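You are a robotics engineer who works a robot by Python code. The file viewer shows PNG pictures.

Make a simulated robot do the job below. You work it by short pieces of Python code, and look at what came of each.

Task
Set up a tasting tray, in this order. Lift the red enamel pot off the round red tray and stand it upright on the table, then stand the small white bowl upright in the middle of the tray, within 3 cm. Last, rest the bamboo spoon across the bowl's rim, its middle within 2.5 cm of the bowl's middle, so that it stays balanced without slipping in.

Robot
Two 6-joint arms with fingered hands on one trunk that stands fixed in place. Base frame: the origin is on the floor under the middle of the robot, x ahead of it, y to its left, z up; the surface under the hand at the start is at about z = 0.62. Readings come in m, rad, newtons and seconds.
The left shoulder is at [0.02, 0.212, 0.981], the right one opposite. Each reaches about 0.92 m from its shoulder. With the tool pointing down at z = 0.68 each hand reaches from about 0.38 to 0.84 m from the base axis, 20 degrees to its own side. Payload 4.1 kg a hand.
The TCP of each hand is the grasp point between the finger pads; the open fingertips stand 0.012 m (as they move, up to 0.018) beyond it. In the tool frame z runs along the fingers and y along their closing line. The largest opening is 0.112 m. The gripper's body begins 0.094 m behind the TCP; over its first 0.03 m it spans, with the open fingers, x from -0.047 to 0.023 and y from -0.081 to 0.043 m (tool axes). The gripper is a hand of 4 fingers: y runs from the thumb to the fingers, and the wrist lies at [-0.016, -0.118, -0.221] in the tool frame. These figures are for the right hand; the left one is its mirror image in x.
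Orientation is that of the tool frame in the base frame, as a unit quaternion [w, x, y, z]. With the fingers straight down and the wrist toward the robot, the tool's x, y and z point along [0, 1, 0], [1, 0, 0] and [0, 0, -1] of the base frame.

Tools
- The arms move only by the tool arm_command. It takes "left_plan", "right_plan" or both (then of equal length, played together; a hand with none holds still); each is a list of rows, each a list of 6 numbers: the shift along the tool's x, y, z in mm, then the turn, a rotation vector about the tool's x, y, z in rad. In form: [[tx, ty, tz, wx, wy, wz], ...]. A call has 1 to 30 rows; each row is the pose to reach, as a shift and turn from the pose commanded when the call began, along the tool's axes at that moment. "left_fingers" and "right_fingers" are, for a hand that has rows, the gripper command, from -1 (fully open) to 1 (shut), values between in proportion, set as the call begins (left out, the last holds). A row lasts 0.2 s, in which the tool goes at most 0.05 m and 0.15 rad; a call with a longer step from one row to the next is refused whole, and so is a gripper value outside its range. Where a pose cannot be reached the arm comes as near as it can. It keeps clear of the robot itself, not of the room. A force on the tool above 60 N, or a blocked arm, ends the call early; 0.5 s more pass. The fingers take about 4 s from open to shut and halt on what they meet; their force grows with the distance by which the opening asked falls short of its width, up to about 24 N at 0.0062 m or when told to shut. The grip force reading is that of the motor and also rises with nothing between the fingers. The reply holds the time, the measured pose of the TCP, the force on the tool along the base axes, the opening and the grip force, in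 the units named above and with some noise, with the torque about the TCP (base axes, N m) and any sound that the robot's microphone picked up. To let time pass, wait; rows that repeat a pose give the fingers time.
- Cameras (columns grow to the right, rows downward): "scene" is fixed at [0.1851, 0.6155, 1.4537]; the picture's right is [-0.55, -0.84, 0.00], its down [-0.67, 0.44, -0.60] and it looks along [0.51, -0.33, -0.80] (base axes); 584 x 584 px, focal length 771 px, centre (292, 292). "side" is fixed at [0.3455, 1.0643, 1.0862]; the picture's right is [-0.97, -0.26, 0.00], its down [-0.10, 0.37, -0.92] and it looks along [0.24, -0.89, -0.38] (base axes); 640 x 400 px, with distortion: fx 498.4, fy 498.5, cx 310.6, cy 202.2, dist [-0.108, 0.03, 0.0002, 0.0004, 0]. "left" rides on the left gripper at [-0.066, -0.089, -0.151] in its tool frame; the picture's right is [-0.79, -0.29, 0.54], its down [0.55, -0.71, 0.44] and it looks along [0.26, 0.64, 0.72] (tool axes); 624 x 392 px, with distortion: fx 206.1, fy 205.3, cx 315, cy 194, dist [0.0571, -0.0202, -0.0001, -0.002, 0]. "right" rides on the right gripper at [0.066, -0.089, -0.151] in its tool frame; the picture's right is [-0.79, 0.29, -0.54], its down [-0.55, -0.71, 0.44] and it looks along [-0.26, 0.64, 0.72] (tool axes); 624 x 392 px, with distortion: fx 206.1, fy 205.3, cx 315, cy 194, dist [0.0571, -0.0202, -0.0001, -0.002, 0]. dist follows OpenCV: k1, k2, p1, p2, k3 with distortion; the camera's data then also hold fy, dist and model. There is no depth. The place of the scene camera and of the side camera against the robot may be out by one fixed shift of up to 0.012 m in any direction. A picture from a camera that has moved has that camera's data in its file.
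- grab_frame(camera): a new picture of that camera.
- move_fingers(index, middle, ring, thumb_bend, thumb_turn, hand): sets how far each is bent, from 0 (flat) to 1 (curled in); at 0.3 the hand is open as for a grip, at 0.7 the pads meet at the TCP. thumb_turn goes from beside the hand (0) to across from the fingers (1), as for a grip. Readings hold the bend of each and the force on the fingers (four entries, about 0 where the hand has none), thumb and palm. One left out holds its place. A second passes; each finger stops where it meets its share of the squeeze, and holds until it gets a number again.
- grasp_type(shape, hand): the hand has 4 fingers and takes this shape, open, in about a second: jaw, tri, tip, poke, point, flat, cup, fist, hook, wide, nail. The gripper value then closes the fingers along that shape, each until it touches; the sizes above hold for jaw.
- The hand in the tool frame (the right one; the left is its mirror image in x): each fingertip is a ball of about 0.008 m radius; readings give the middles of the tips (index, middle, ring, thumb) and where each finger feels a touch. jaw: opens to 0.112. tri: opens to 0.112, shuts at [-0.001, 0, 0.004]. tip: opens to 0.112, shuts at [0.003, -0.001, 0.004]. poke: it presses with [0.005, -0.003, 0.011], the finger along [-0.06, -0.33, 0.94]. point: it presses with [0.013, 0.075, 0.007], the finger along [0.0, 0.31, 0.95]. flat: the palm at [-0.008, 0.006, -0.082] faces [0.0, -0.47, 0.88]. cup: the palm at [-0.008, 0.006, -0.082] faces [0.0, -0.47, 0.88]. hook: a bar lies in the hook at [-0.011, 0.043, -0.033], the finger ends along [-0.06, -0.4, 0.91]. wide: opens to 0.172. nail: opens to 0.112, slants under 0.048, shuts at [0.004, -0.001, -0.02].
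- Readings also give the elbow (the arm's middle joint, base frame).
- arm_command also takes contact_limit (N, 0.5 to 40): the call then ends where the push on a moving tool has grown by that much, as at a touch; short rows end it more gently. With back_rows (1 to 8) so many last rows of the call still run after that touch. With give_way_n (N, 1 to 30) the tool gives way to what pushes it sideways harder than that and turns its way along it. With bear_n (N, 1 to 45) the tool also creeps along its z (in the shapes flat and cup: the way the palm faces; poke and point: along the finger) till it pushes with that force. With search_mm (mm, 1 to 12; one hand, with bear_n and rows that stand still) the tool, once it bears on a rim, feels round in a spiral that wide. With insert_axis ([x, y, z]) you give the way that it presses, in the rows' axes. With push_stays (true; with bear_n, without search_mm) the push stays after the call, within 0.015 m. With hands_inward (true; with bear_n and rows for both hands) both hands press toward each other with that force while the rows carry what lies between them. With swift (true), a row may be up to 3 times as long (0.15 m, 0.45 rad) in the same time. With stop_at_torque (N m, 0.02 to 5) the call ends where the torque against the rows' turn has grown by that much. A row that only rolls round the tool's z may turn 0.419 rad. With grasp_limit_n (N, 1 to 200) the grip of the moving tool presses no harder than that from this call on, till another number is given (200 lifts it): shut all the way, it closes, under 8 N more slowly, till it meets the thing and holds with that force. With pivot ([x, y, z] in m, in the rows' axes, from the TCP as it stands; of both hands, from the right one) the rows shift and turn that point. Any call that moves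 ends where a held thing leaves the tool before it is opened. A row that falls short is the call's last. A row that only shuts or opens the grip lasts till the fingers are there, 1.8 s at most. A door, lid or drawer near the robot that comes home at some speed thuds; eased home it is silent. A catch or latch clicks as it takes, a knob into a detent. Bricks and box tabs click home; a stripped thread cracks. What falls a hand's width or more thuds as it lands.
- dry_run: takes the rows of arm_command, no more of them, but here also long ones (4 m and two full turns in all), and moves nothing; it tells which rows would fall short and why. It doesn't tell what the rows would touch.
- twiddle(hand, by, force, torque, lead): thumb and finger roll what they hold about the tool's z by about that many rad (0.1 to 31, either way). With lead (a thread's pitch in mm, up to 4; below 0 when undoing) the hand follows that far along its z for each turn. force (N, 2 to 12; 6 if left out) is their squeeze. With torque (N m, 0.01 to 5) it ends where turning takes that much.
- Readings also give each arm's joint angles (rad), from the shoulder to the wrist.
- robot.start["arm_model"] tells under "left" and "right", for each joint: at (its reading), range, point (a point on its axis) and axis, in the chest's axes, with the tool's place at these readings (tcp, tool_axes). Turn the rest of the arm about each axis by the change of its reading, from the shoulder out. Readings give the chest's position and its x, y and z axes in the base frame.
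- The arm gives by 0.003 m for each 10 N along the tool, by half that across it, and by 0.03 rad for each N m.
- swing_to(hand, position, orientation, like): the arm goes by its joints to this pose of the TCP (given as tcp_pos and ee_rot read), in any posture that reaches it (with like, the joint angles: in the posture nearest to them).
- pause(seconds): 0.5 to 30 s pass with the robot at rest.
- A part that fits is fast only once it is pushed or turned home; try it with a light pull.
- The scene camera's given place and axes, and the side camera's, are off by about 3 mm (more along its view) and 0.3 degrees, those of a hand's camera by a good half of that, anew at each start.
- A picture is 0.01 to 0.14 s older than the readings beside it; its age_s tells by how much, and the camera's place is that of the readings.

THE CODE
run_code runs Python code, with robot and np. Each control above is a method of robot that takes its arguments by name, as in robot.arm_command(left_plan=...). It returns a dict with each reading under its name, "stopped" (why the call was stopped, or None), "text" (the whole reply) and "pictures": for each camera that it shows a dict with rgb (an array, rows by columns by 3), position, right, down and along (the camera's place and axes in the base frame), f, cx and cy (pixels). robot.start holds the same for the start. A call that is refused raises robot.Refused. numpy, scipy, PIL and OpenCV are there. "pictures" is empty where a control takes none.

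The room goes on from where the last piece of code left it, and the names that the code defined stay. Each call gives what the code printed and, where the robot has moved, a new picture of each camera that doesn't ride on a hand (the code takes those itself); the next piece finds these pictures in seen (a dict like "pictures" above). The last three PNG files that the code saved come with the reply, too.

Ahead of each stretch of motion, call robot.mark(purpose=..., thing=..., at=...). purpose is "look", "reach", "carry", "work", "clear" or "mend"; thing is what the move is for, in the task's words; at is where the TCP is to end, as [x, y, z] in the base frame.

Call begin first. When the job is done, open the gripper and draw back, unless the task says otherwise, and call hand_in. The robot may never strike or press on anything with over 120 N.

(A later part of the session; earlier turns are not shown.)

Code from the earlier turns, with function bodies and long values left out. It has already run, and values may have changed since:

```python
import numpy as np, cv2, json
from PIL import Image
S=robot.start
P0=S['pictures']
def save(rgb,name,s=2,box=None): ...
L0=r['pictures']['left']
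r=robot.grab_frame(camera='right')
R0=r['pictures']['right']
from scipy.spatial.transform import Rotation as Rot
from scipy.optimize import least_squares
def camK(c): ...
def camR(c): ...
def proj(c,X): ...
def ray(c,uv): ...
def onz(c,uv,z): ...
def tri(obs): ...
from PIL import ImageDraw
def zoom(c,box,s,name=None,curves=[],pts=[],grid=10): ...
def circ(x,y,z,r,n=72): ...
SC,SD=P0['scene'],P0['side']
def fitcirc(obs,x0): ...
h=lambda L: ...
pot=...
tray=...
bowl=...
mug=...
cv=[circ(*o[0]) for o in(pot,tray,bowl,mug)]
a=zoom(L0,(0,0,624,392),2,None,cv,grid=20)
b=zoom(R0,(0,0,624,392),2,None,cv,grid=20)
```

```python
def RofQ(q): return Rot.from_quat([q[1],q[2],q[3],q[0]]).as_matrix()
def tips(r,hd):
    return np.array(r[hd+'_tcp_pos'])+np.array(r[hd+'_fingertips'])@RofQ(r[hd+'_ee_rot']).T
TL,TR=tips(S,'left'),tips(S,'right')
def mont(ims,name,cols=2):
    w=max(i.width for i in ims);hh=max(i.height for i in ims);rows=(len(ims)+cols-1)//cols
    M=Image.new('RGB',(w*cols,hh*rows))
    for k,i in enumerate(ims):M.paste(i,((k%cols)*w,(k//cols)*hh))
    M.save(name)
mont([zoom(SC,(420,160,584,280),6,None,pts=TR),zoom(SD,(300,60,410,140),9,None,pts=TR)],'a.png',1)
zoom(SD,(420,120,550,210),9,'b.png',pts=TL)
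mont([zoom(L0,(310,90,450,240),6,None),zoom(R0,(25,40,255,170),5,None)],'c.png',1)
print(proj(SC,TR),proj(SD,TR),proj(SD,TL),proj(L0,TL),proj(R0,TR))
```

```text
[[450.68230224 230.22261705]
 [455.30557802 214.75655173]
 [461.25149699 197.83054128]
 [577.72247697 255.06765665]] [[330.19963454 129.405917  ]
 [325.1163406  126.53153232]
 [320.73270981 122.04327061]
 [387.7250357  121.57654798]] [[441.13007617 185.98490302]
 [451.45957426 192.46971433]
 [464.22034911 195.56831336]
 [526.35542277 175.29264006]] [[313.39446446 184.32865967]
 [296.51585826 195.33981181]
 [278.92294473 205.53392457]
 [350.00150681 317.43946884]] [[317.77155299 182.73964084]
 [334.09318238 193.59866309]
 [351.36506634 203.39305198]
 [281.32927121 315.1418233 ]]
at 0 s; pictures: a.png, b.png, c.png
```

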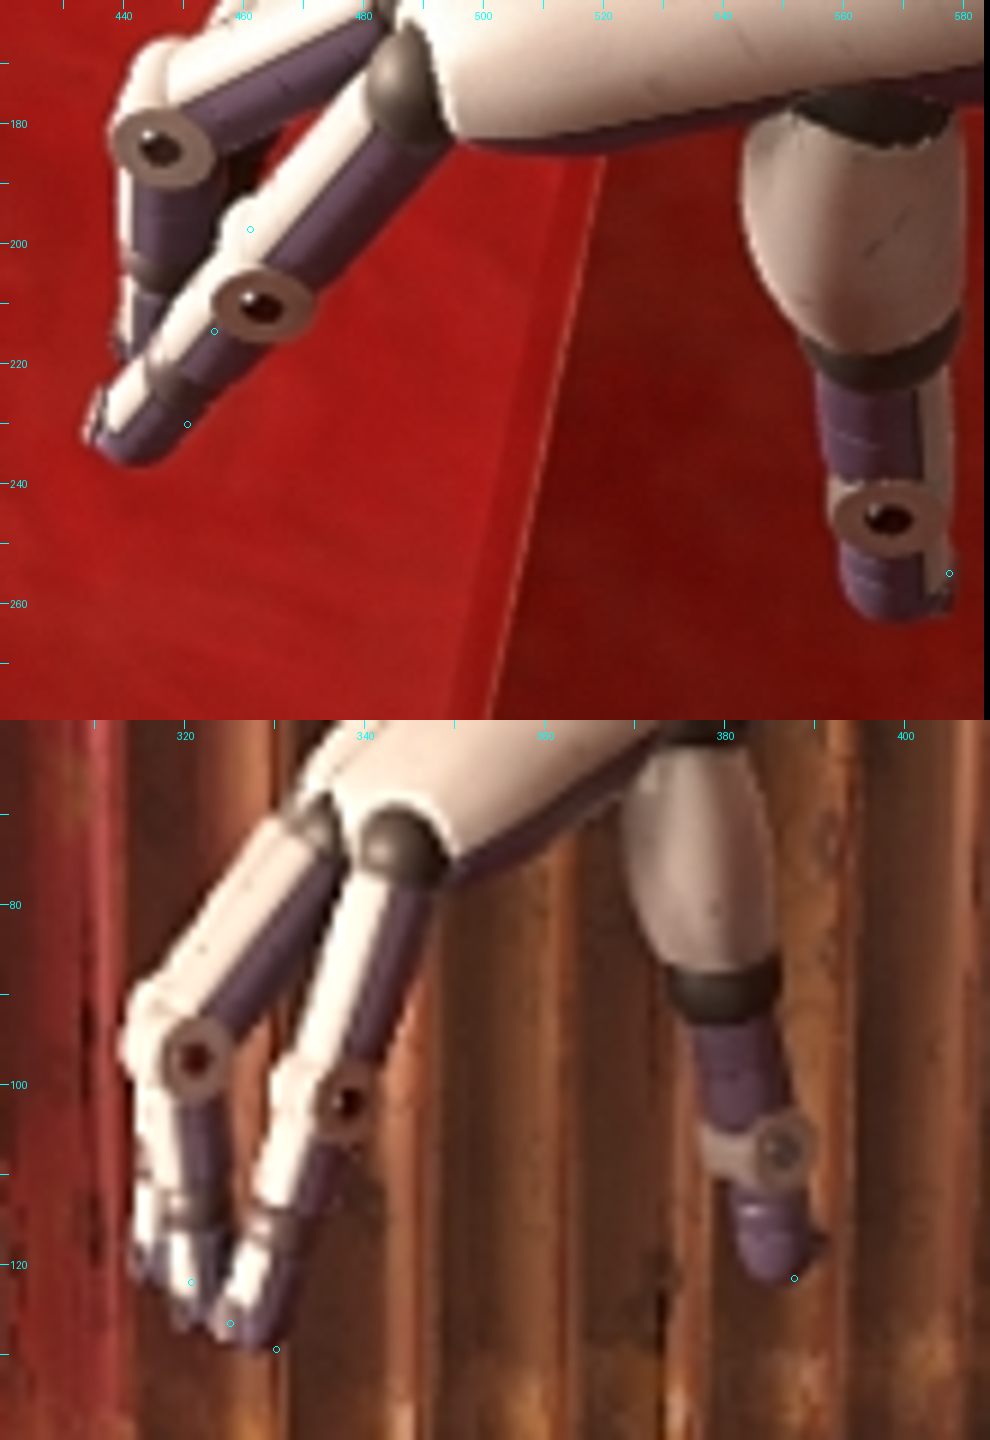

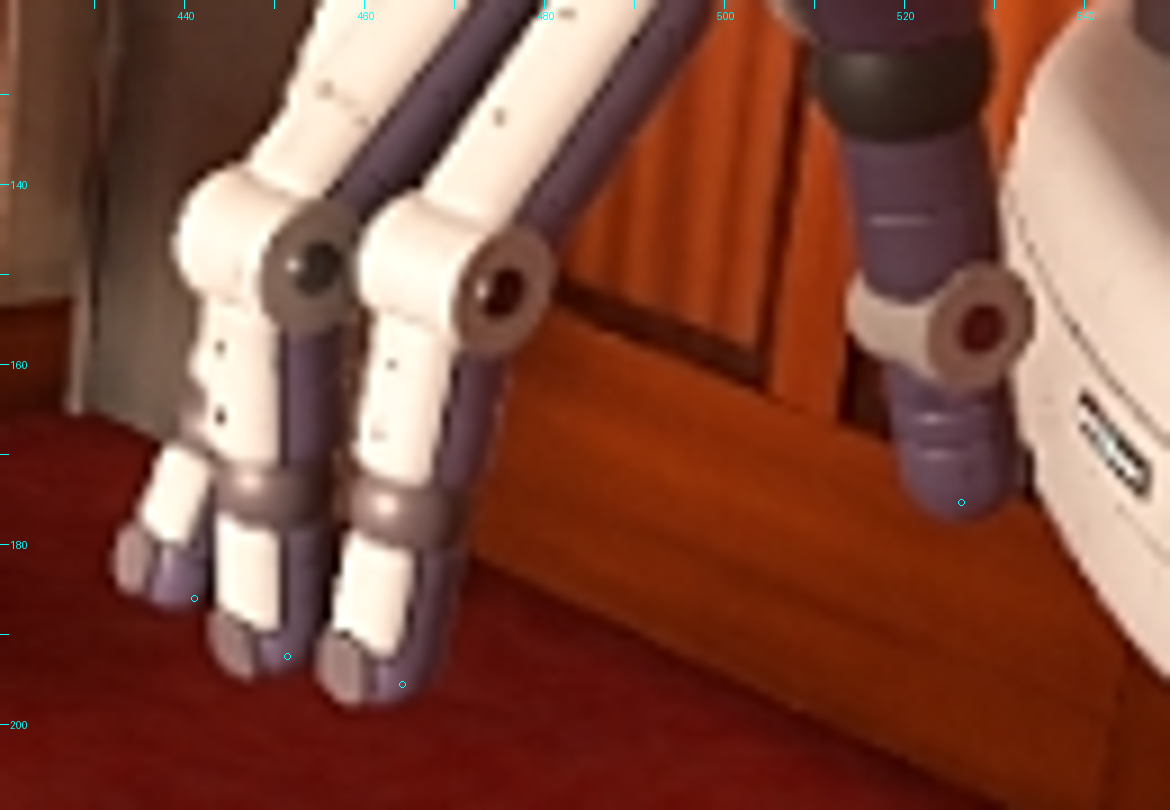

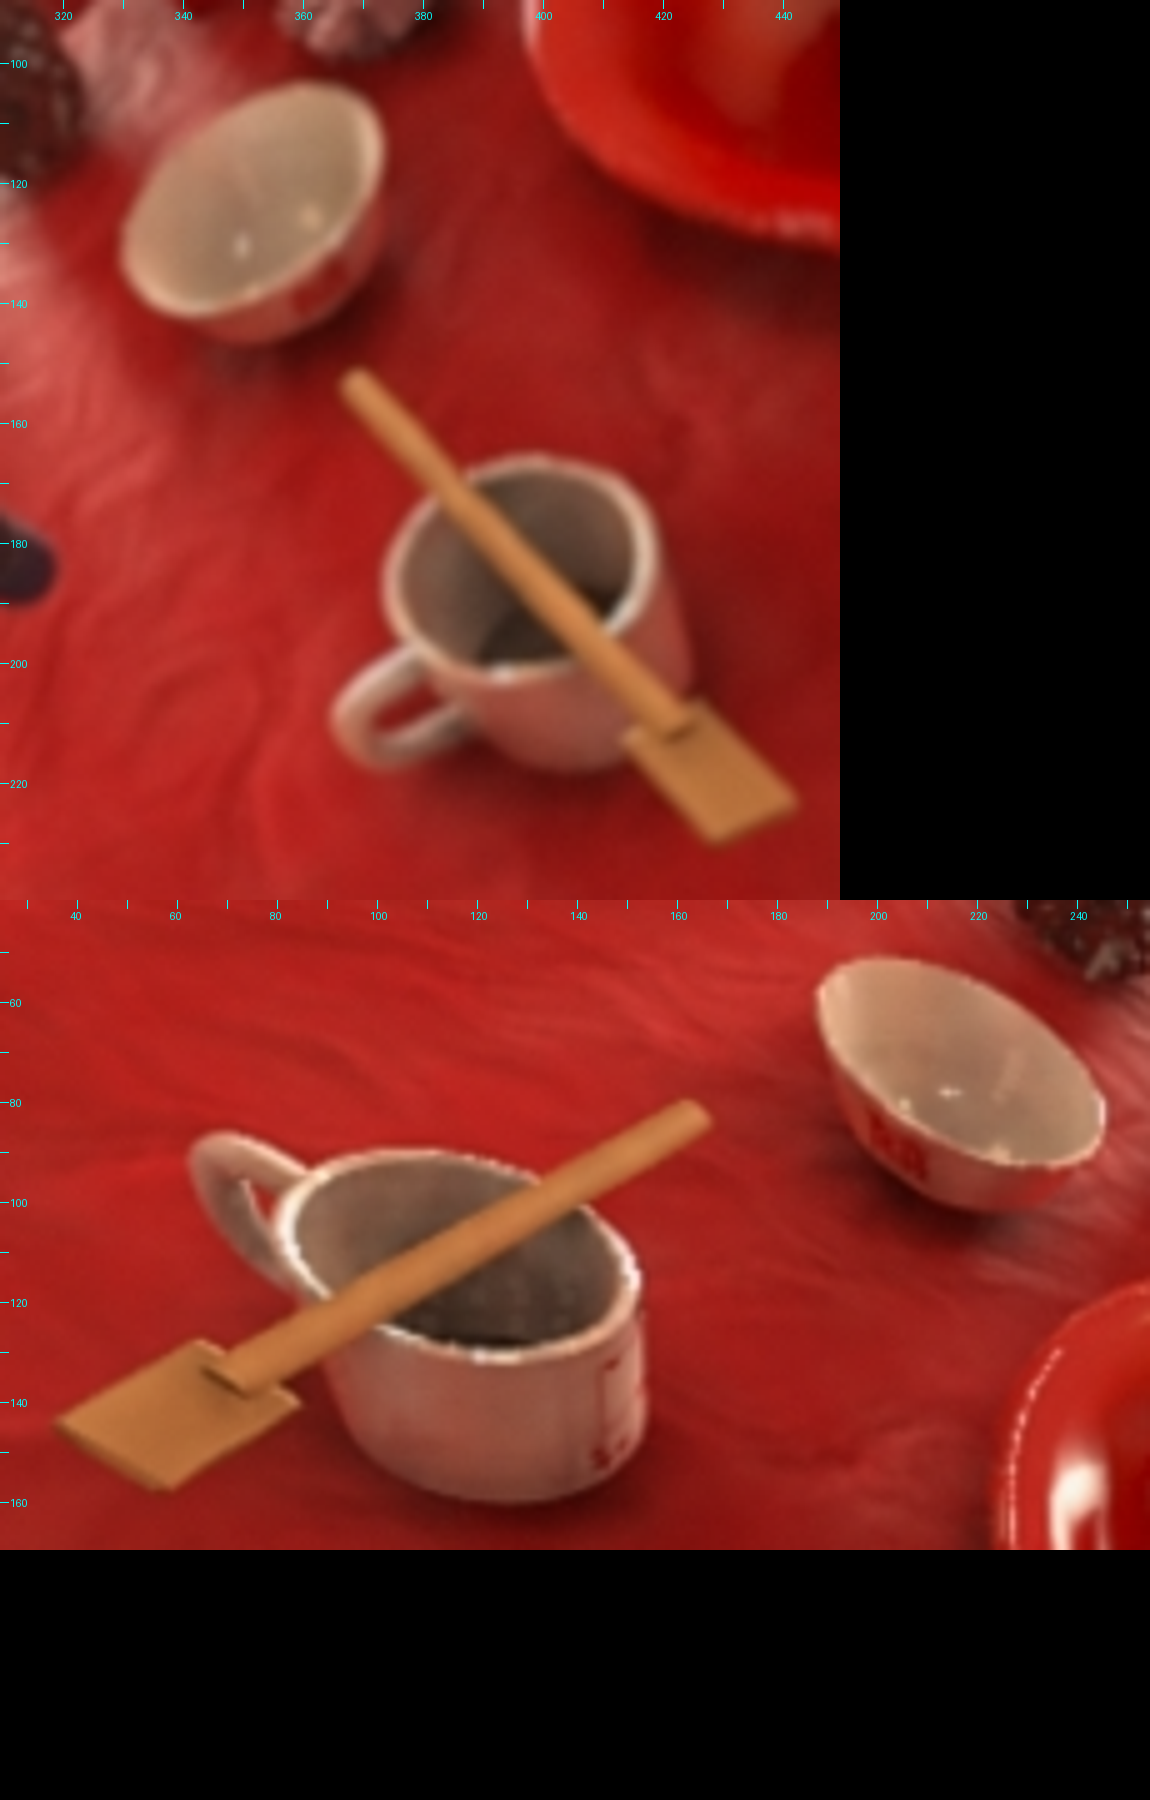

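```python
zl=lambda L:np.array(L,float)/6+[309.5,89.5]
zr=lambda L:(np.array(L,float)-[0,900])/5+[24.5,39.5]
hr=lambda L:(np.array(L,float)-[0,784])/2-.5
cams0={'SC':SC,'SD':SD,'L':L0,'R':R0}
known=[('SC',TR[0],(441.9,230)),('SC',TR[3],(568,254.7)),('SD',TR[0],(327.3,125.6)),('SD',TR[3],(385.3,118)),('SD',TL[0],(437.8,182)),('SD',TL[1],(449,189.3)),('SD',TL[2],(461.7,192)),('SD',TL[3],(525.6,171.4))]
circs={'pot':[('SC',h([(387,392),(565,273),(737,390),(563,526),(440,310),(690,310),(430,480),(690,484)])),('SD',h([(335,318),(563,303),(450,277),(450,344)])),('R',hr([(595,995),(625,957),(700,990)]))],
'tray':[('SC',h([(295,590),(833,570),(565,796),(386,421),(736,416),(400,751),(740,741)])),('SD',h([(272,490),(647,463),(450,568)])),('L',h([(794,185),(940,265)])),('R',hr([(447,1110),(530,1011),(620,1277)]))],
'bowl':[('SC',h([(120,880),(330,850),(240,769),(215,959)])),('SD',h([(325,655),(498,633),(420,593),(400,697)])),('L',zl([(122,255),(310,82),(384,145),(195,317)])),('R',zr([(817,1000),(885,957),(1105,1112),(1030,1166)]))],
'mug':[('SC',h([(544,1010),(690,1005),(615,939)])),('SD',h([(683,555),(786,560),(730,531),(735,586)])),('L',zl([(383,580),(535,453),(658,550),(500,683)])),('R',zr([(276,1225),(400,1149),(640,1283),(505,1362)]))]}
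ptsO={'hend':[('L',zl([(352,376)])[0]),('R',zr([(700,1109)])[0]),('SC',h([(453,951)])[0]),('SD',h([(622,577)])[0])],
'bl1':[('L',zl([(715,845)])[0]),('R',zr([(53,1422)])[0]),('SD',h([(852,527)])[0])],
'bl2':[('L',zl([(800,802)])[0]),('R',zr([(165,1491)])[0])],
'corner':[('SC',h([(1081,180)])[0]),('R',hr([(899,1553)])[0])]}
def adj(c,dp,dr):
    c=dict(c);R=camR(c)@Rot.from_rotvec(dr).as_matrix().T
    c['position']=np.array(c['position'])+dp;c['right'],c['down'],c['along']=R;return c
def unpack(p):
    cams={}
    for i,k in enumerate(cams0):
        cams[k]=adj(cams0[k],p[3+6*i:6+6*i]+(p[:3] if i<2 else 0),p[6+6*i:9+6*i])
    return cams,{k:p[27+4*i:31+4*i] for i,k in enumerate(circs)},{k:p[43+3*i:46+3*i] for i,k in enumerate(ptsO)}
def cres(c,p,uv):
    C=proj(c,circ(*p,n=720));out=[]
    for q in uv:
        i=np.linalg.norm(C-q,axis=1).argmin();t=C[(i+1)%720]-C[i-1];t/=np.linalg.norm(t);e=q-C[i];out.append(t[0]*e[1]-t[1]*e[0])
    return out
def res(p):
    cams,cs,ps=unpack(p);o=list(p[:3]/.007)
    for i in range(4):
        k=1 if i<2 else .6
        o+=list(p[3+6*i:6+6*i]/(.0025*k))+list(p[6+6*i:9+6*i]/(.004*k))
    for c,X,uv in known:o+=list((proj(cams[c],X)[0]-uv)/.7)
    for k in circs:
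        for c,uv in circs[k]:o+=list(np.array(cres(cams[c],cs[k],uv))/.6)
    for k in ptsO:
        for c,uv in ptsO[k]:o+=list((proj(cams[c],ps[k])[0]-uv)/.8)
    return np.array(o)
p0=np.r_[np.zeros(27),pot[0],tray[0],bowl[0],np.abs(mug[0]),np.concatenate([tri([(cams0[c],uv) for c,uv in ptsO[k]])[0] for k in ptsO])]
sol=least_squares(res,p0,x_scale=.003)
cams,cs,ps=unpack(sol.x);BA=sol.x
np.set_printoptions(precision=4,suppress=True,linewidth=160)
print(BA[:3],BA[3:27].reshape(4,6));print(cs,ps);print(np.round(sol.fun,1))
def fix(c,name):
    i={'scene':0,'side':1}[name];return adj(c,BA[:3]+BA[3+6*i:6+6*i],BA[6+6*i:9+6*i])
SCf,SDf=cams['SC'],cams['SD']
# top-down map at table height
def ortho(c,z,x0=.1,x1=1.25,y0=-.3,y1=1.1,s=700):
    xs=np.arange(x1,x0,-1/s);ys=np.arange(y1,y0,-1/s);X,Y=np.meshgrid(xs,ys,indexing='ij')
    Pw=np.c_[X.ravel(),Y.ravel(),np.full(X.size,z)]
    Xc=(Pw-c['position'])@camR(c).T;K,d=camK(c);n=Xc[:,:2]/Xc[:,2:];r2=(n**2).sum(1)
    m=n*(1+d[0]*r2+d[1]*r2**2)[:,None]+np.c_[2*d[2]*n[:,0]*n[:,1]+d[3]*(r2+2*n[:,0]**2),d[2]*(r2+2*n[:,1]**2)+2*d[3]*n[:,0]*n[:,1]]
    uv=m*[K[0,0],K[1,1]]+[K[0,2],K[1,2]];uv[(Xc[:,2]<0)|(r2>3.6)]=-10
    uv=uv.reshape(*X.shape,2).astype(np.float32)
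    im=Image.fromarray(cv2.remap(np.asarray(c['rgb']).astype(np.uint8),uv[...,0],uv[...,1],cv2.INTER_LINEAR));dr=ImageDraw.Draw(im)
    for x in np.arange(np.ceil(x0*10)/10,x1,.1):
        dr.text((2,(x1-x)*s),'%.1f'%x,fill='cyan')
        for y in np.arange(np.ceil(y0*10)/10,y1,.1):
            dr.ellipse([(y1-y)*s-1,(x1-x)*s-1,(y1-y)*s+1,(x1-x)*s+1],fill='cyan');dr.text(((y1-y)*s,2),'%.1f'%y,fill='cyan')
    return im
ortho(SCf,.62).save('a.png');ortho(cams['L'],.62).save('b.png')
zoom(SDf,(120,125,340,300),6,'c.png',[circ(*cs['pot']),circ(*cs['tray'])])
```

```text
[-0.004  -0.0083 -0.0008] [[-0.0004  0.0001  0.0027  0.0018  0.002  -0.0001]
 [-0.0001 -0.0011 -0.0028  0.0062 -0.0024  0.    ]
 [-0.0008 -0.0013 -0.0003 -0.0013  0.0005  0.0004]
 [-0.0016  0.0008  0.001  -0.0001  0.0008 -0.0001]]
{'pot': array([0.7032, 0.2818, 0.8234, 0.099 ]), 'tray': array([0.7037, 0.2827, 0.667 , 0.1739]), 'bowl': array([0.6202, 0.5592, 0.6791, 0.0581]), 'mug': array([0.4239, 0.4294, 0.6988, 0.0373])} {'hend': array([0.4943, 0.4848, 0.7054]), 'bl1': array([0.342 , 0.376 , 0.7055]), 'bl2': array([0.3545, 0.3598, 0.6998]), 'corner': array([ 0.8468, -0.3338,  0.6089])}
[-0.6 -1.2 -0.1 -0.1  0.   1.1  0.5  0.5 -0.  -0.1 -0.4 -1.1  1.5 -0.6  0.  -0.6 -0.9 -0.2 -0.5  0.2  0.2 -1.1  0.5  0.7 -0.   0.3 -0.  -0.3 -0.2  0.5  0.
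  0.1  0.3  0.4 -0.4  1.   0.6 -0.1 -0.5  0.1  0.1 -0.5 -0.1  0.9 -1.  -0.1  0.9 -0.7  0.6 -1.1 -0.1  1.1  0.2  0.9 -0.3 -1.   0.7 -1.1 -0.7 -0.2  0.3  0.8
  0.  -1.3 -1.1 -0.6  0.8  1.9  0.6  0.9 -0.1  1.5  0.2 -0.1 -0.8 -0.2  0.6 -0.2 -0.6  0.7 -0.4 -0.   0.9  1.1  1.4 -0.2 -0.3 -0.3 -0.1 -0.  -0.2  0.3 -0.1
  0.7  0.5  0.6  0.5  0.5  0.1 -0.  -0.7 -0.1 -0.9  0.3 -0.1  1.1 -0.9  0.3 -0.3 -0.8 -0.4 -0.2  0.3 -0.2 -0.1 -0.2  0.   0.2  0.3  0.6  0.3 -0.5 -0.3  0.3
  0.4  0.2]
at 0 s; pictures: a.png, b.png, c.png
```

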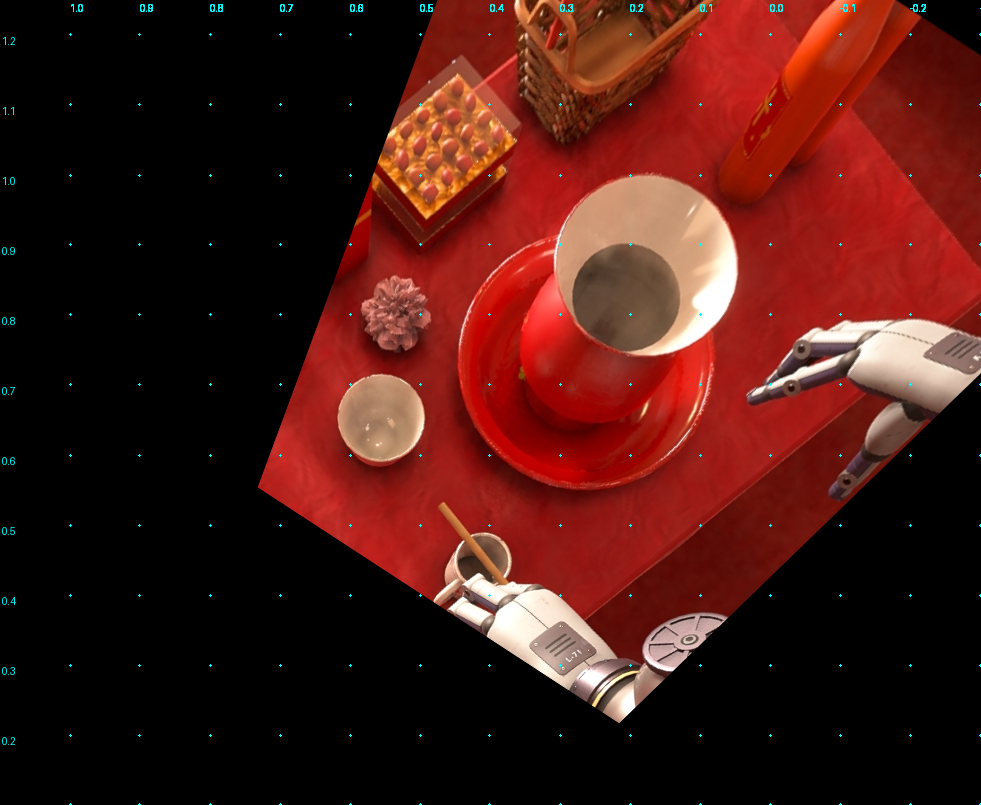

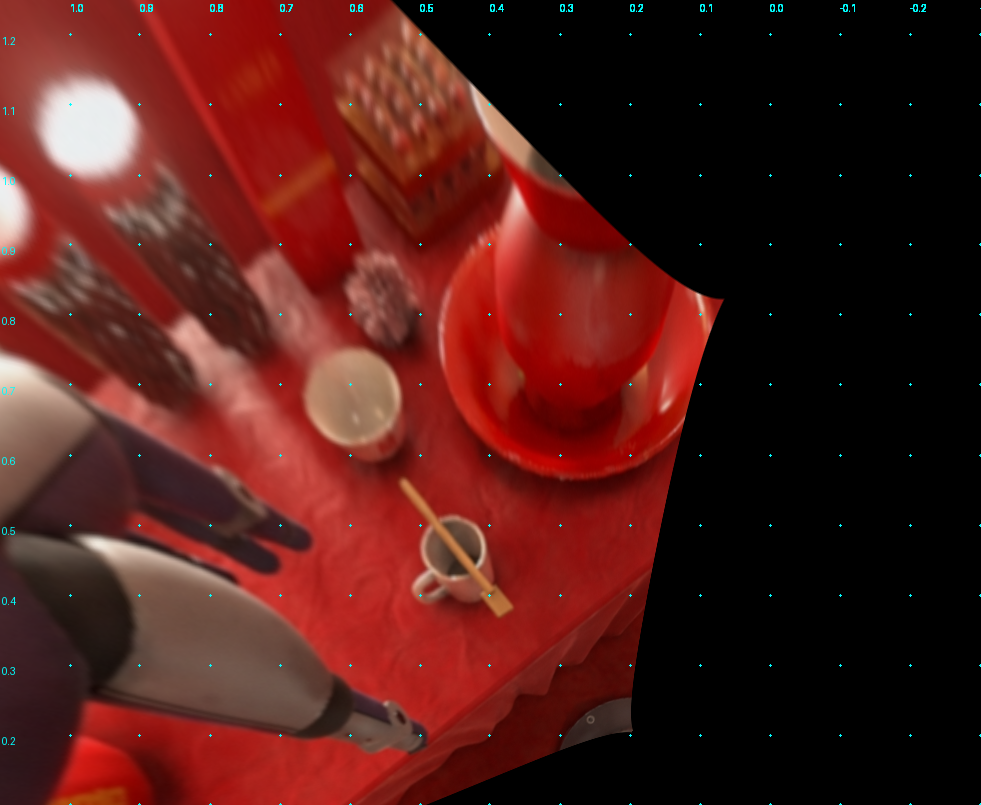

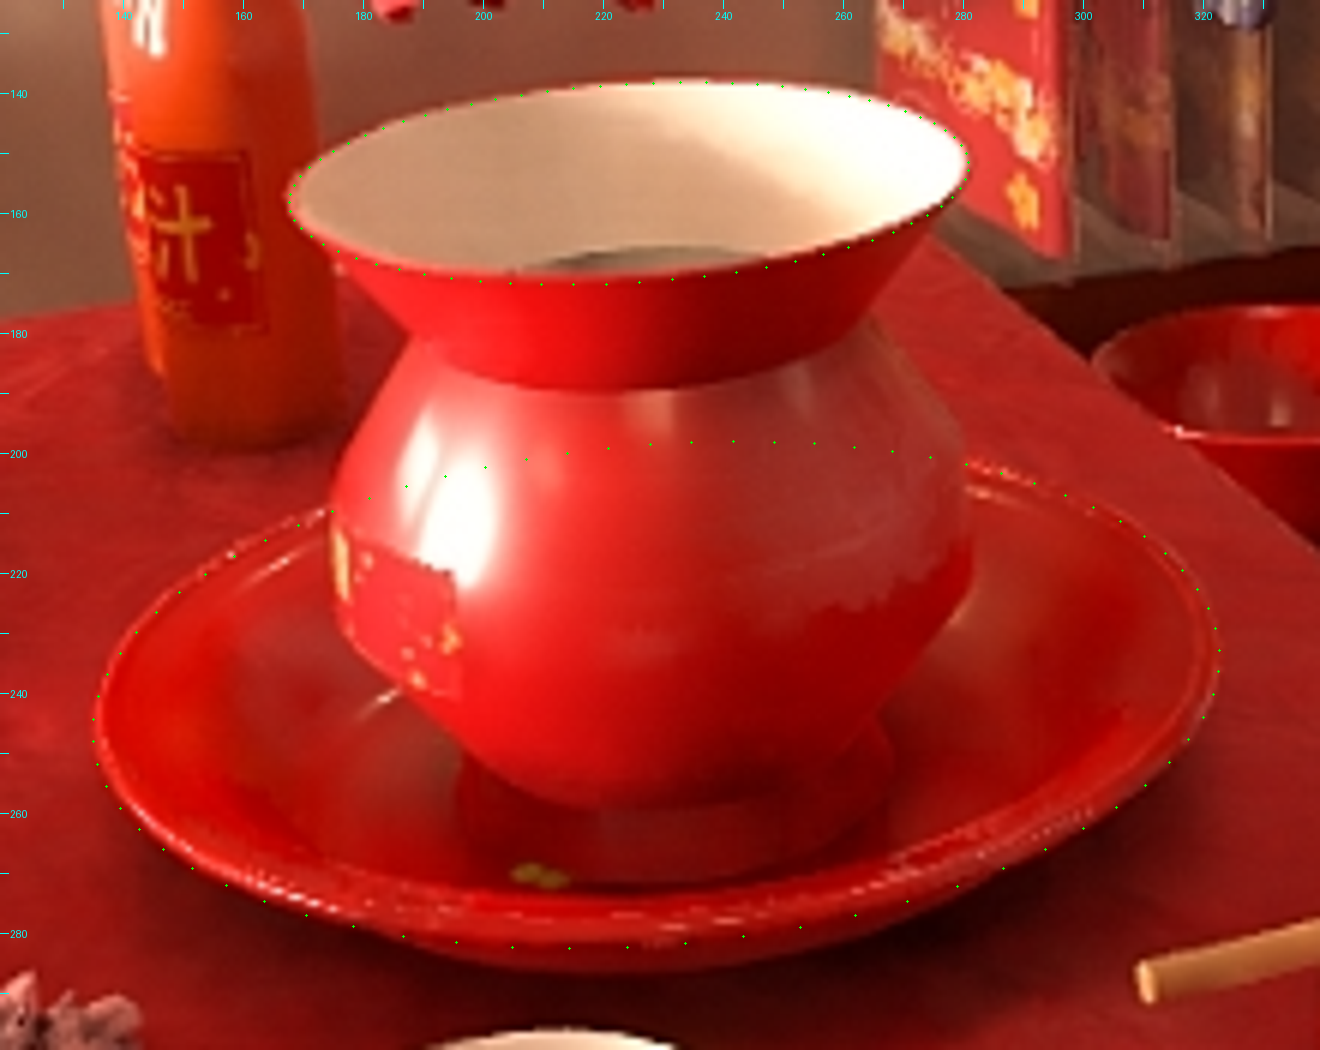

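```python
pc=cs['pot'][:2]
z6=lambda L:np.array(L,float)/6+[119.5,124.5]
def fitrz(obs,x0,cen):
    s=least_squares(lambda p:np.concatenate([cres(c,[cen[0],cen[1],p[0],p[1]],uv) for c,uv in obs]),x0,x_scale=.003);return s.x,np.round(s.fun,1)
print('neck in',fitrz([(SCf,h([(457,447),(668,443),(563,367)])),(SDf,z6([(680,247)]))],[.77,.06],pc))
print('neck out',fitrz([(SDf,z6([(415,335),(480,375),(620,389),(780,365),(862,318)]))],[.77,.06],pc))
print('foot',fitrz([(SCf,h([(565,686),(500,670),(630,668)])),(SDf,z6([(453,790),(650,882),(895,770),(800,855)]))],[.63,.07],pc))
print('belly',fitrz([(SCf,h([(408,530),(719,525)])),(SDf,z6([(328,560),(975,540)]))],[.71,.1],pc))
# table edge
eS=h([(1078,200),(1030,450),(975,740),(925,985)]);eD=h([(620,385),(800,530),(1000,693),(1120,790)])
for z in(.61,.62,.63):
    A=onz(SCf,eS,z);B=onz(SDf,eD,z);d=A[-1]-A[0];d/=np.linalg.norm(d);n=np.array([d[1],-d[0],0]);print(z,n,A@n,B@n)
prof=[(.823,.099),(.775,.068),(.75,.085),(.725,.098),(.705,.1),(.63,.07)]
mont([zoom(SDf,(120,125,340,300),5,None,[circ(*pc,z,r) for z,r in prof])],'a.png',1)
mont([zoom(SDf,(295,245,440,345),8,None,[circ(*cs['mug'][:2],.62,.034)]),zoom(SDf,(140,280,285,380),8,None,[circ(*cs['bowl'][:2],z,r) for z,r in[(.679,.058),(.66,.053),(.64,.044),(.62,.025)]])],'b.png',1)
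AM=S['arm_model'];CH=np.array(S['chest position'])
def fk(hd,q,all=False):
    m=AM[hd];R=np.eye(3);t=np.zeros(3);pts=[]
    for i in range(7):
        p=np.array(m['point'][i]);a=np.array(m['axis'][i]);pts.append(R@p+t+CH)
        if np.linalg.norm(a)<.5: continue
        Ri=Rot.from_rotvec(a/np.linalg.norm(a)*(q[i]-m['at'][i])).as_matrix()
        t=R@(p-Ri@p)+t;R=R@Ri
    out=(R@np.array(m['tcp'])+t+CH,R@np.array(m['tool_axes']).T)
    return out+(np.array(pts),) if all else out
def ik(hd,p,R,q0):
    idx=[0,1,3,4,5,6];rg=np.array(AM[hd]['range'])[idx]
    def f(x):
        q=np.zeros(7);q[idx]=x;pp,RR=fk(hd,q);return np.r_[pp-p,.2*Rot.from_matrix(RR@R.T).as_rotvec()]
    s=least_squares(f,np.clip(np.array(q0)[idx],rg[:,0]+1e-4,rg[:,1]-1e-4),bounds=(rg[:,0],rg[:,1]));q=np.zeros(7);q[idx]=s.x
    return q,np.linalg.norm(s.fun)
aT=np.array([0,.883,.469]);nT=np.array([0,-.469,.883])
def palmR(hd,az,pitch,toe=0):
    sg=1 if hd=='right' else -1
    az=np.radians(az+sg*toe);pt=np.radians(pitch)
    f=np.array([np.cos(az)*np.cos(pt),np.sin(az)*np.cos(pt),-np.sin(pt)]);n=sg*np.array([-np.sin(az),np.cos(az),0])
    W=np.c_[np.cross(f,n),f,n];T=np.c_[[1,0,0],aT,nT]
    return Rot.from_matrix(W@T.T).as_matrix()
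for pitch in(0,15,30):
  for cen,az in(((.703,.282),22),((.79,-.05),-3)):
    for hd in('left','right'):
        sg=1 if hd=='right' else -1
        R=palmR(hd,az,pitch);ct=np.array([-.011*sg,.085,-.038]);p=np.r_[cen,.775]-R@nT*.08-R@ct
        q,e=ik(hd,p,R,S[hd+'_joint angles']);print(pitch,cen,hd,p,q,round(e,4),fk(hd,q,1)[2][[3,5]].ravel())
```

```text
neck in (array([0.7795, 0.0622]), array([ 0.5, -0.5, -0.1,  0.1]))
neck out (array([0.7816, 0.0675]), array([-0. , -0.1, -0. ,  0.1,  0.1]))
foot (array([0.625 , 0.0707]), array([-0.2,  0.8, -0.3, -0.1, -0.2, -0.3, -0. ]))
belly (array([0.7084, 0.098 ]), array([ 0.1, -1.2,  1.2,  0.3]))
0.61 [0.775 0.632 0.   ] [0.4444 0.4439 0.4431 0.4444] [0.4436 0.4419 0.4422 0.4416]
0.62 [0.775 0.632 0.   ] [0.4454 0.4449 0.444  0.4454] [0.4539 0.4523 0.4525 0.452 ]
0.63 [0.775 0.632 0.   ] [0.4463 0.4458 0.445  0.4463] [0.4642 0.4626 0.4629 0.4624]
0 (0.703, 0.282) left [0.6475 0.2666 0.786 ] [ 0.5486  1.168   0.      1.7613  2.5306  1.3778 -1.7991] 0.0 [0.3244 0.4245 1.023  0.402  0.3185 0.7695]
0 (0.703, 0.282) right [0.6524 0.2545 0.786 ] [-0.4461  1.581   0.      1.2403 -0.3931 -1.0179  1.452 ] 0.0 [ 0.3555 -0.0482  0.9984  0.5119  0.0466  0.7695]
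0 (0.79, -0.05) left [ 0.7332 -0.0405  0.786 ] [ 0.0552  1.4415  0.      1.1897  2.5101  0.9772 -1.5859] 0.0 [0.3933 0.2347 0.9853 0.5326 0.1103 0.7695]
0 (0.79, -0.05) right [ 0.7325 -0.0535  0.786 ] [-0.0292  1.3421  0.      1.5525 -0.355  -1.2091  1.3305] 0.0 [ 0.3906 -0.2193  1.0309  0.5173 -0.1826  0.7695]
15 (0.703, 0.282) left [0.6519 0.2684 0.8004] [ 0.5026  0.9948  0.      1.8649  2.6064  1.0793 -1.6715] 0.0 [0.3109 0.4204 1.0881 0.409  0.3213 0.8384]
15 (0.703, 0.282) right [0.6568 0.2563 0.8004] [-0.4868  1.4356  0.      1.3179 -0.3452 -0.7128  1.5657] 0.0 [ 0.3504 -0.0533  1.0544  0.519   0.0495  0.8384]
15 (0.79, -0.05) left [ 0.738  -0.0407  0.8004] [ 0.0085  1.2921  0.      1.2772  2.5157  0.6763 -1.4386] 0.0 [0.3879 0.2373 1.0434 0.5402 0.1099 0.8384]
15 (0.79, -0.05) right [ 0.7373 -0.0538  0.8004] [-0.0784  1.1931  0.      1.6127 -0.2641 -0.8873  1.4317] 0.0 [ 0.3783 -0.2217  1.088   0.5249 -0.183   0.8384]
30 (0.703, 0.282) left [0.6597 0.2716 0.8131] [ 0.4484  0.8521  0.      1.8304  2.594   0.6798 -1.4622] 0.0 [0.294  0.4097 1.1404 0.4324 0.3308 0.903 ]
30 (0.703, 0.282) right [0.6646 0.2594 0.8131] [-0.5112  1.3542  0.      1.2624 -0.4521 -0.3462  1.8106] 0.0 [ 0.3439 -0.0573  1.0852  0.5423  0.0589  0.9029]
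30 (0.79, -0.05) left [ 0.7463 -0.0411  0.8131] [-0.0719  1.2019  0.      1.1402  2.0764  0.2596 -0.8167] 0.0 [0.3794 0.2213 1.0842 0.5653 0.1085 0.903 ]
30 (0.79, -0.05) right [ 0.7456 -0.0542  0.8131] [-0.115   1.093   0.      1.5488 -0.2348 -0.4882  1.5629] 0.0 [ 0.365  -0.2229  1.1252  0.5501 -0.1843  0.9029]
at 0 s; pictures: a.png, b.png
```

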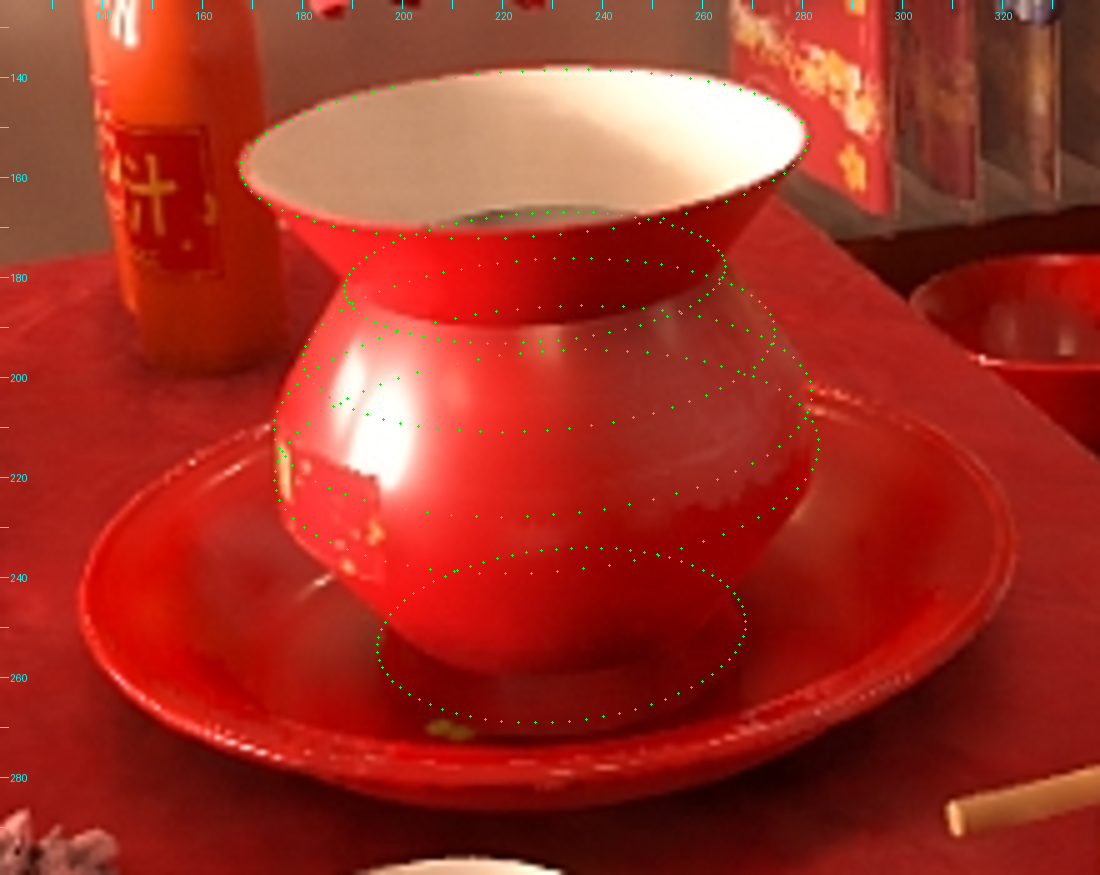

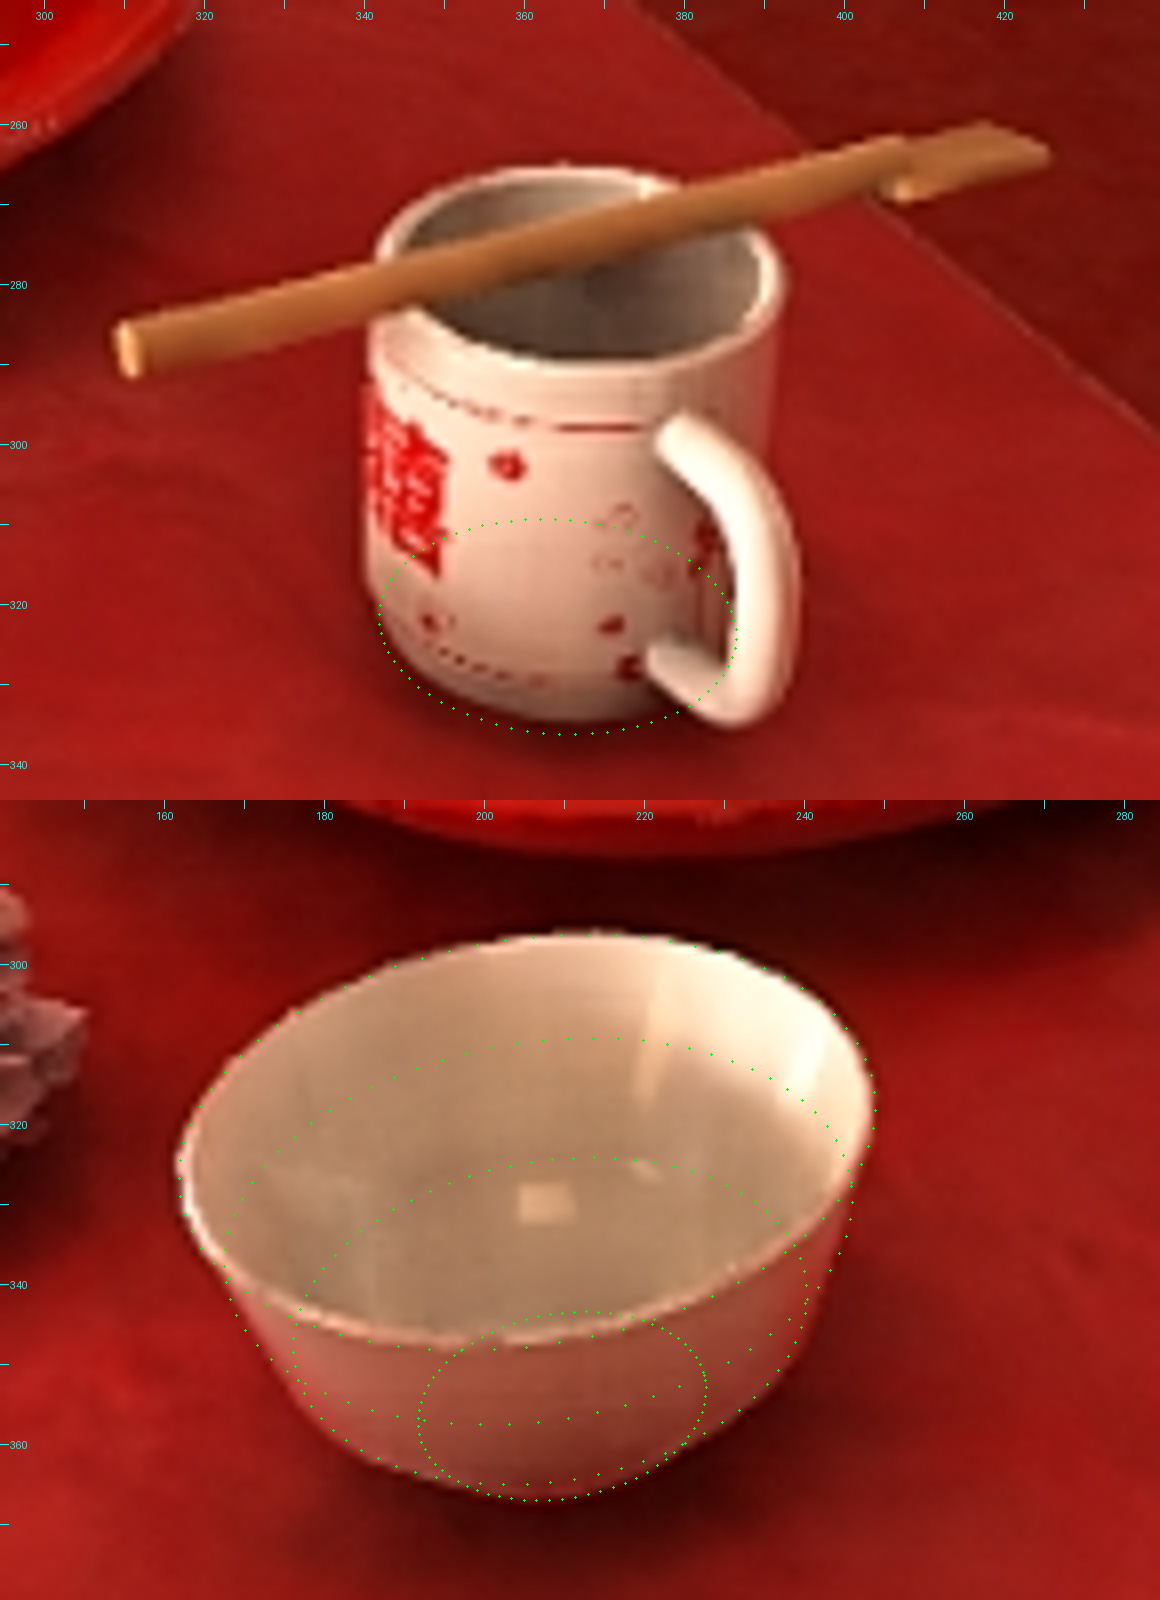

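```python
cur={hd:(np.array(S[hd+'_tcp_pos']),RofQ(S[hd+'_ee_rot'])) for hd in('left','right')}
last=S
def rows_for(hd,poses):
    p0,R0_=cur[hd]
    return [list(map(float,np.r_[R0_.T@(p-p0)*1000,Rot.from_matrix(R0_.T@R).as_rotvec()])) for p,R in poses]
def holdpose(hd,cen,z,az,pitch,gap,roll=0,toe=0,ct=None):
    sg=1 if hd=='right' else -1
    R=palmR(hd,az,pitch,toe);n=R@nT;f=R@aT
    R=Rot.from_rotvec(-sg*f*np.radians(roll)).as_matrix()@R
    if ct is None: ct=[-.011,.085,-.038]
    ct=np.array(ct)*[sg,1,1]
    return np.r_[cen,z]-n*gap-R@ct,R
for hd in('left','right'):
    p,R=holdpose(hd,pc-.08*np.array([.927,.375]),.81,22,20,.125,roll=10)
    q0=np.array(AM[hd]['at']);q,e=ik(hd,p,R,q0);print(hd,q,e,R@nT)
    poses=[fk(hd,q0+(q-q0)*s) for s in np.linspace(0,1,15)[1:]]
    for (pp,RR) in poses[::2]:print(pp,pp+RR@[0,.126,-.02])
    r=robot.dry_run(**{hd+'_plan':rows_for(hd,poses)});print(r['text'])
def downR(az,tilt=0):
    a=np.radians(az);y=np.array([np.cos(a),np.sin(a),0]);z=np.array([0,0,-1.]);R=np.c_[np.cross(y,z),y,z]
    return R@Rot.from_rotvec([-np.radians(tilt),0,0]).as_matrix()
for nm,p in(('bowl',[.62,.559,.665]),('tray',[.704,.283,.67]),('trayhi',[.704,.283,.76]),('spoon',[.422,.428,.708])):
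    for az in(60,40,20,0,-20,-51):
        q,e=ik('left',np.array(p),downR(az),[.5,1,0,1.5,2,.7,-1.5]);print(nm,az,q,round(e,4))
```

```text
left [ 0.5908  0.7475  0.      2.2006  2.561   1.0138 -1.8386] 8.58729878090989e-09 [ 0.3138 -0.9352 -0.1631]
[0.2964 0.4098 0.8613] [0.3996 0.4836 0.8744]
[0.3349 0.3545 0.8462] [0.4383 0.4292 0.848 ]
[0.3764 0.3089 0.8421] [0.4782 0.3854 0.8356]
[0.4202 0.2768 0.8438] [0.5186 0.357  0.8314]
[0.4646 0.2599 0.8462] [0.5573 0.346  0.8295]
[0.507  0.258  0.8446] [0.591  0.352  0.8248]
[0.544  0.2691 0.8356] [0.616  0.3721 0.8137]
every row is in reach
left fingertips at the last pose, as now bent (base frame): [[0.606, 0.323, 0.824], [0.598, 0.324, 0.802], [0.587, 0.328, 0.782], [0.521, 0.229, 0.842]]
right [-0.4596  1.1389  0.      1.7619 -0.3127 -0.7024  1.374 ] 1.413924208048628e-11 [-0.4239  0.8907 -0.1631]
[0.4878 0.1478 0.8515] [0.5946 0.2163 0.8651]
[0.4767 0.1642 0.8343] [0.5901 0.2226 0.837 ]
[0.475  0.1832 0.8266] [0.5933 0.2307 0.8209]
[0.4852 0.2005 0.8256] [0.6074 0.2353 0.814 ]
[0.5075 0.2112 0.828 ] [0.6326 0.2306 0.8122]
[0.5398 0.211  0.8304] [0.6659 0.212  0.8115]
[0.5779 0.1971 0.8299] [0.702  0.1763 0.8085]
every row is in reach
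right fingertips at the last pose, as now bent (base frame): [[0.662, 0.184, 0.823], [0.657, 0.177, 0.802], [0.652, 0.167, 0.782], [0.536, 0.192, 0.841]]
bowl 60 [ 0.5193  1.0947  0.      0.9251  2.0032 -0.601  -1.8616] 0.0
bowl 40 [ 0.6043  1.0473  0.      1.0189  2.1996 -0.3304 -2.3515] 0.0
bowl 20 [ 0.7089  1.0233  0.      1.2535 -2.8493 -0.0436  2.3823] 0.0002
bowl 0 [ 0.5613  1.0854  0.      0.9484  0.2298  0.3993 -0.8583] 0.0
bowl -20 [ 0.6029  1.2274  0.      0.5457  0.3481  0.8421 -1.2239] 0.0
bowl -51 [ 0.6104  1.3862  0.      0.1464  0.3591  1.2688 -1.6159] 0.0314
tray 60 [ 0.0596  1.3258  0.      0.7222  2.0091 -0.9646 -1.5816] 0.0
tray 40 [ 0.1044  1.2227  0.      0.9362  1.9339 -0.6771 -1.7615] 0.0
tray 20 [ 0.1785  1.1655  0.      1.0352  2.0184 -0.41   -2.1429] 0.0
tray 0 [ 0.2844  1.1444  0.      1.1128  2.5569 -0.1878 -3.002 ] 0.0028
tray -20 [ 0.1504  1.1674  0.      1.1     0.0195  0.2663 -0.6254] 0.0
tray -51 [ 0.2107  1.3968  0.      0.4293  0.2941  0.9827 -1.2947] 0.0
trayhi 60 [ 0.0147  1.1641  0.      0.7865  2.0713 -1.0452 -1.6626] 0.0
trayhi 40 [ 0.0629  1.0592  0.      0.9946  2.049  -0.7528 -1.8857] 0.0
trayhi 20 [ 0.1409  0.9995  0.      1.1001  2.1868 -0.4886 -2.3068] 0.0
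trayhi 0 [ 0.2283  0.9752  0.      1.1811  2.5907 -0.2937 -3.002 ] 0.0063
trayhi -20 [ 0.0988  1.002   0.      1.1722 -0.0689  0.3607 -0.4997] 0.0
trayhi -51 [ 0.163   1.2135  0.      0.557   0.2665  1.0233 -1.2234] 0.0
spoon 60 [ 0.3157  0.6991  0.      2.0559  1.1686 -0.7576 -0.647 ] 0.0
spoon 40 [ 0.3652  0.6572  0.      2.1567  0.7926 -0.6492 -0.6362] 0.0
spoon 20 [ 0.4381  0.6216  0.      2.2214  0.3653 -0.5384 -0.5985] 0.0
spoon 0 [ 0.7913  0.6119  0.      2.0095  2.1582  0.2897 -3.002 ] 0.0012
spoon -20 [ 0.6885  0.6274  0.      1.8535  1.1912  0.3257 -2.2351] 0.0
spoon -51 [ 0.642   0.6972  0.      1.6702  0.6323  0.6538 -2.0887] 0.0
at 0 s; pictures: scene, side
```

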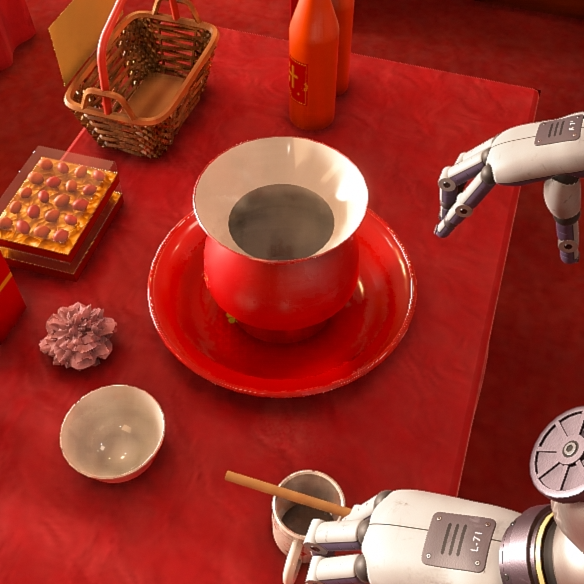

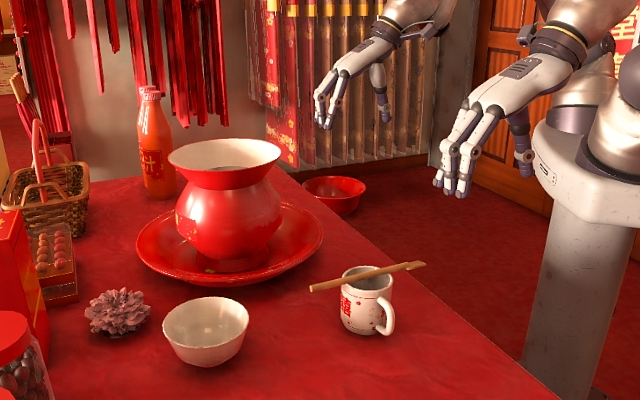

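```python
def show(r,hds=('left','right')):
    global last;last=r
    print('stopped:',r['stopped'],'clock',r['clock'])
    for hd in hds:
        print(hd,{k[len(hd)+1:]:v for k,v in r.items() if k.startswith(hd+'_')})
    print([l for l in r['text'].split('\n') if not l.startswith(('left_','right_','chest','clock'))])
robot.mark(purpose='reach',thing='red enamel pot',at=[0.657,0.256,0.80])
r=robot.grasp_type(shape='flat',hand='left')
r=robot.grasp_type(shape='flat',hand='right');show(r)
for hd in('left','right'):
    T=np.array(r[hd+'_fingertips']);print(np.c_[T[:,0],T@aT,T@nT])
print(np.array([0,.006,-.082])@np.c_[aT,nT])
save(np.vstack([robot.grab_frame(camera=c)['pictures'][c]['rgb'] for c in('left','right')]),'a.png',1.5)
```

```text
stopped: None clock 1.8
left {'tcp_pos': [0.2776, 0.4392, 0.8738], 'ee_rot': [0.0, 0.456, 0.89, 0.0], 'contact_force': [0.3, -0.9, -0.6], 'moment': [0.02, 0.0, 0.02], 'grip_width': 0.0, 'finger_force': 0.1, 'shape': 'flat', 'bend': [0.0, 0.0, 0.01, 0.7, 0.0], 'finger forces': [0.1, 0.0, 0.1, 0.0, 0.0, 0.0], 'fingertips': [[-0.0158, 0.1071, -0.0281], [0.0108, 0.1182, -0.023], [0.0398, 0.1082, -0.028], [-0.0441, 0.0617, -0.0512]], 'joint angles': [0.628, -0.086, 0.0, 2.391, 1.403, -0.204, -1.6], 'elbow': [0.0204, 0.3407, 1.3305]}
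right {'tcp_pos': [0.4952, 0.1434, 0.864], 'ee_rot': [-0.001, 0.457, 0.89, 0.0], 'contact_force': [0.7, -0.8, 0.3], 'moment': [-0.02, 0.01, 0.0], 'grip_width': 0.1054, 'finger_force': 0.1, 'shape': 'flat', 'bend': [0.02, 0.02, 0.02, 0.33, 0.2], 'finger forces': [0.1, 0.1, 0.0, 0.0, 0.0, 0.0], 'fingertips': [[0.0171, 0.1037, -0.0253], [-0.0112, 0.1149, -0.0191], [-0.0381, 0.1056, -0.0244], [0.0526, 0.0569, -0.049]], 'joint angles': [-0.599, 0.808, 0.0, 1.957, -1.922, 0.248, 1.763], 'elbow': [0.2628, -0.1352, 1.2542]}
[]
[[-0.0158  0.0814 -0.075 ]
 [ 0.0108  0.0936 -0.0757]
 [ 0.0398  0.0824 -0.0755]
 [-0.0441  0.0305 -0.0741]]
[[ 0.0171  0.0797 -0.071 ]
 [-0.0112  0.0925 -0.0708]
 [-0.0381  0.0818 -0.0711]
 [ 0.0526  0.0273 -0.07  ]]
[-0.0332 -0.0752]
at 2 s; pictures: scene, side, a.png
```

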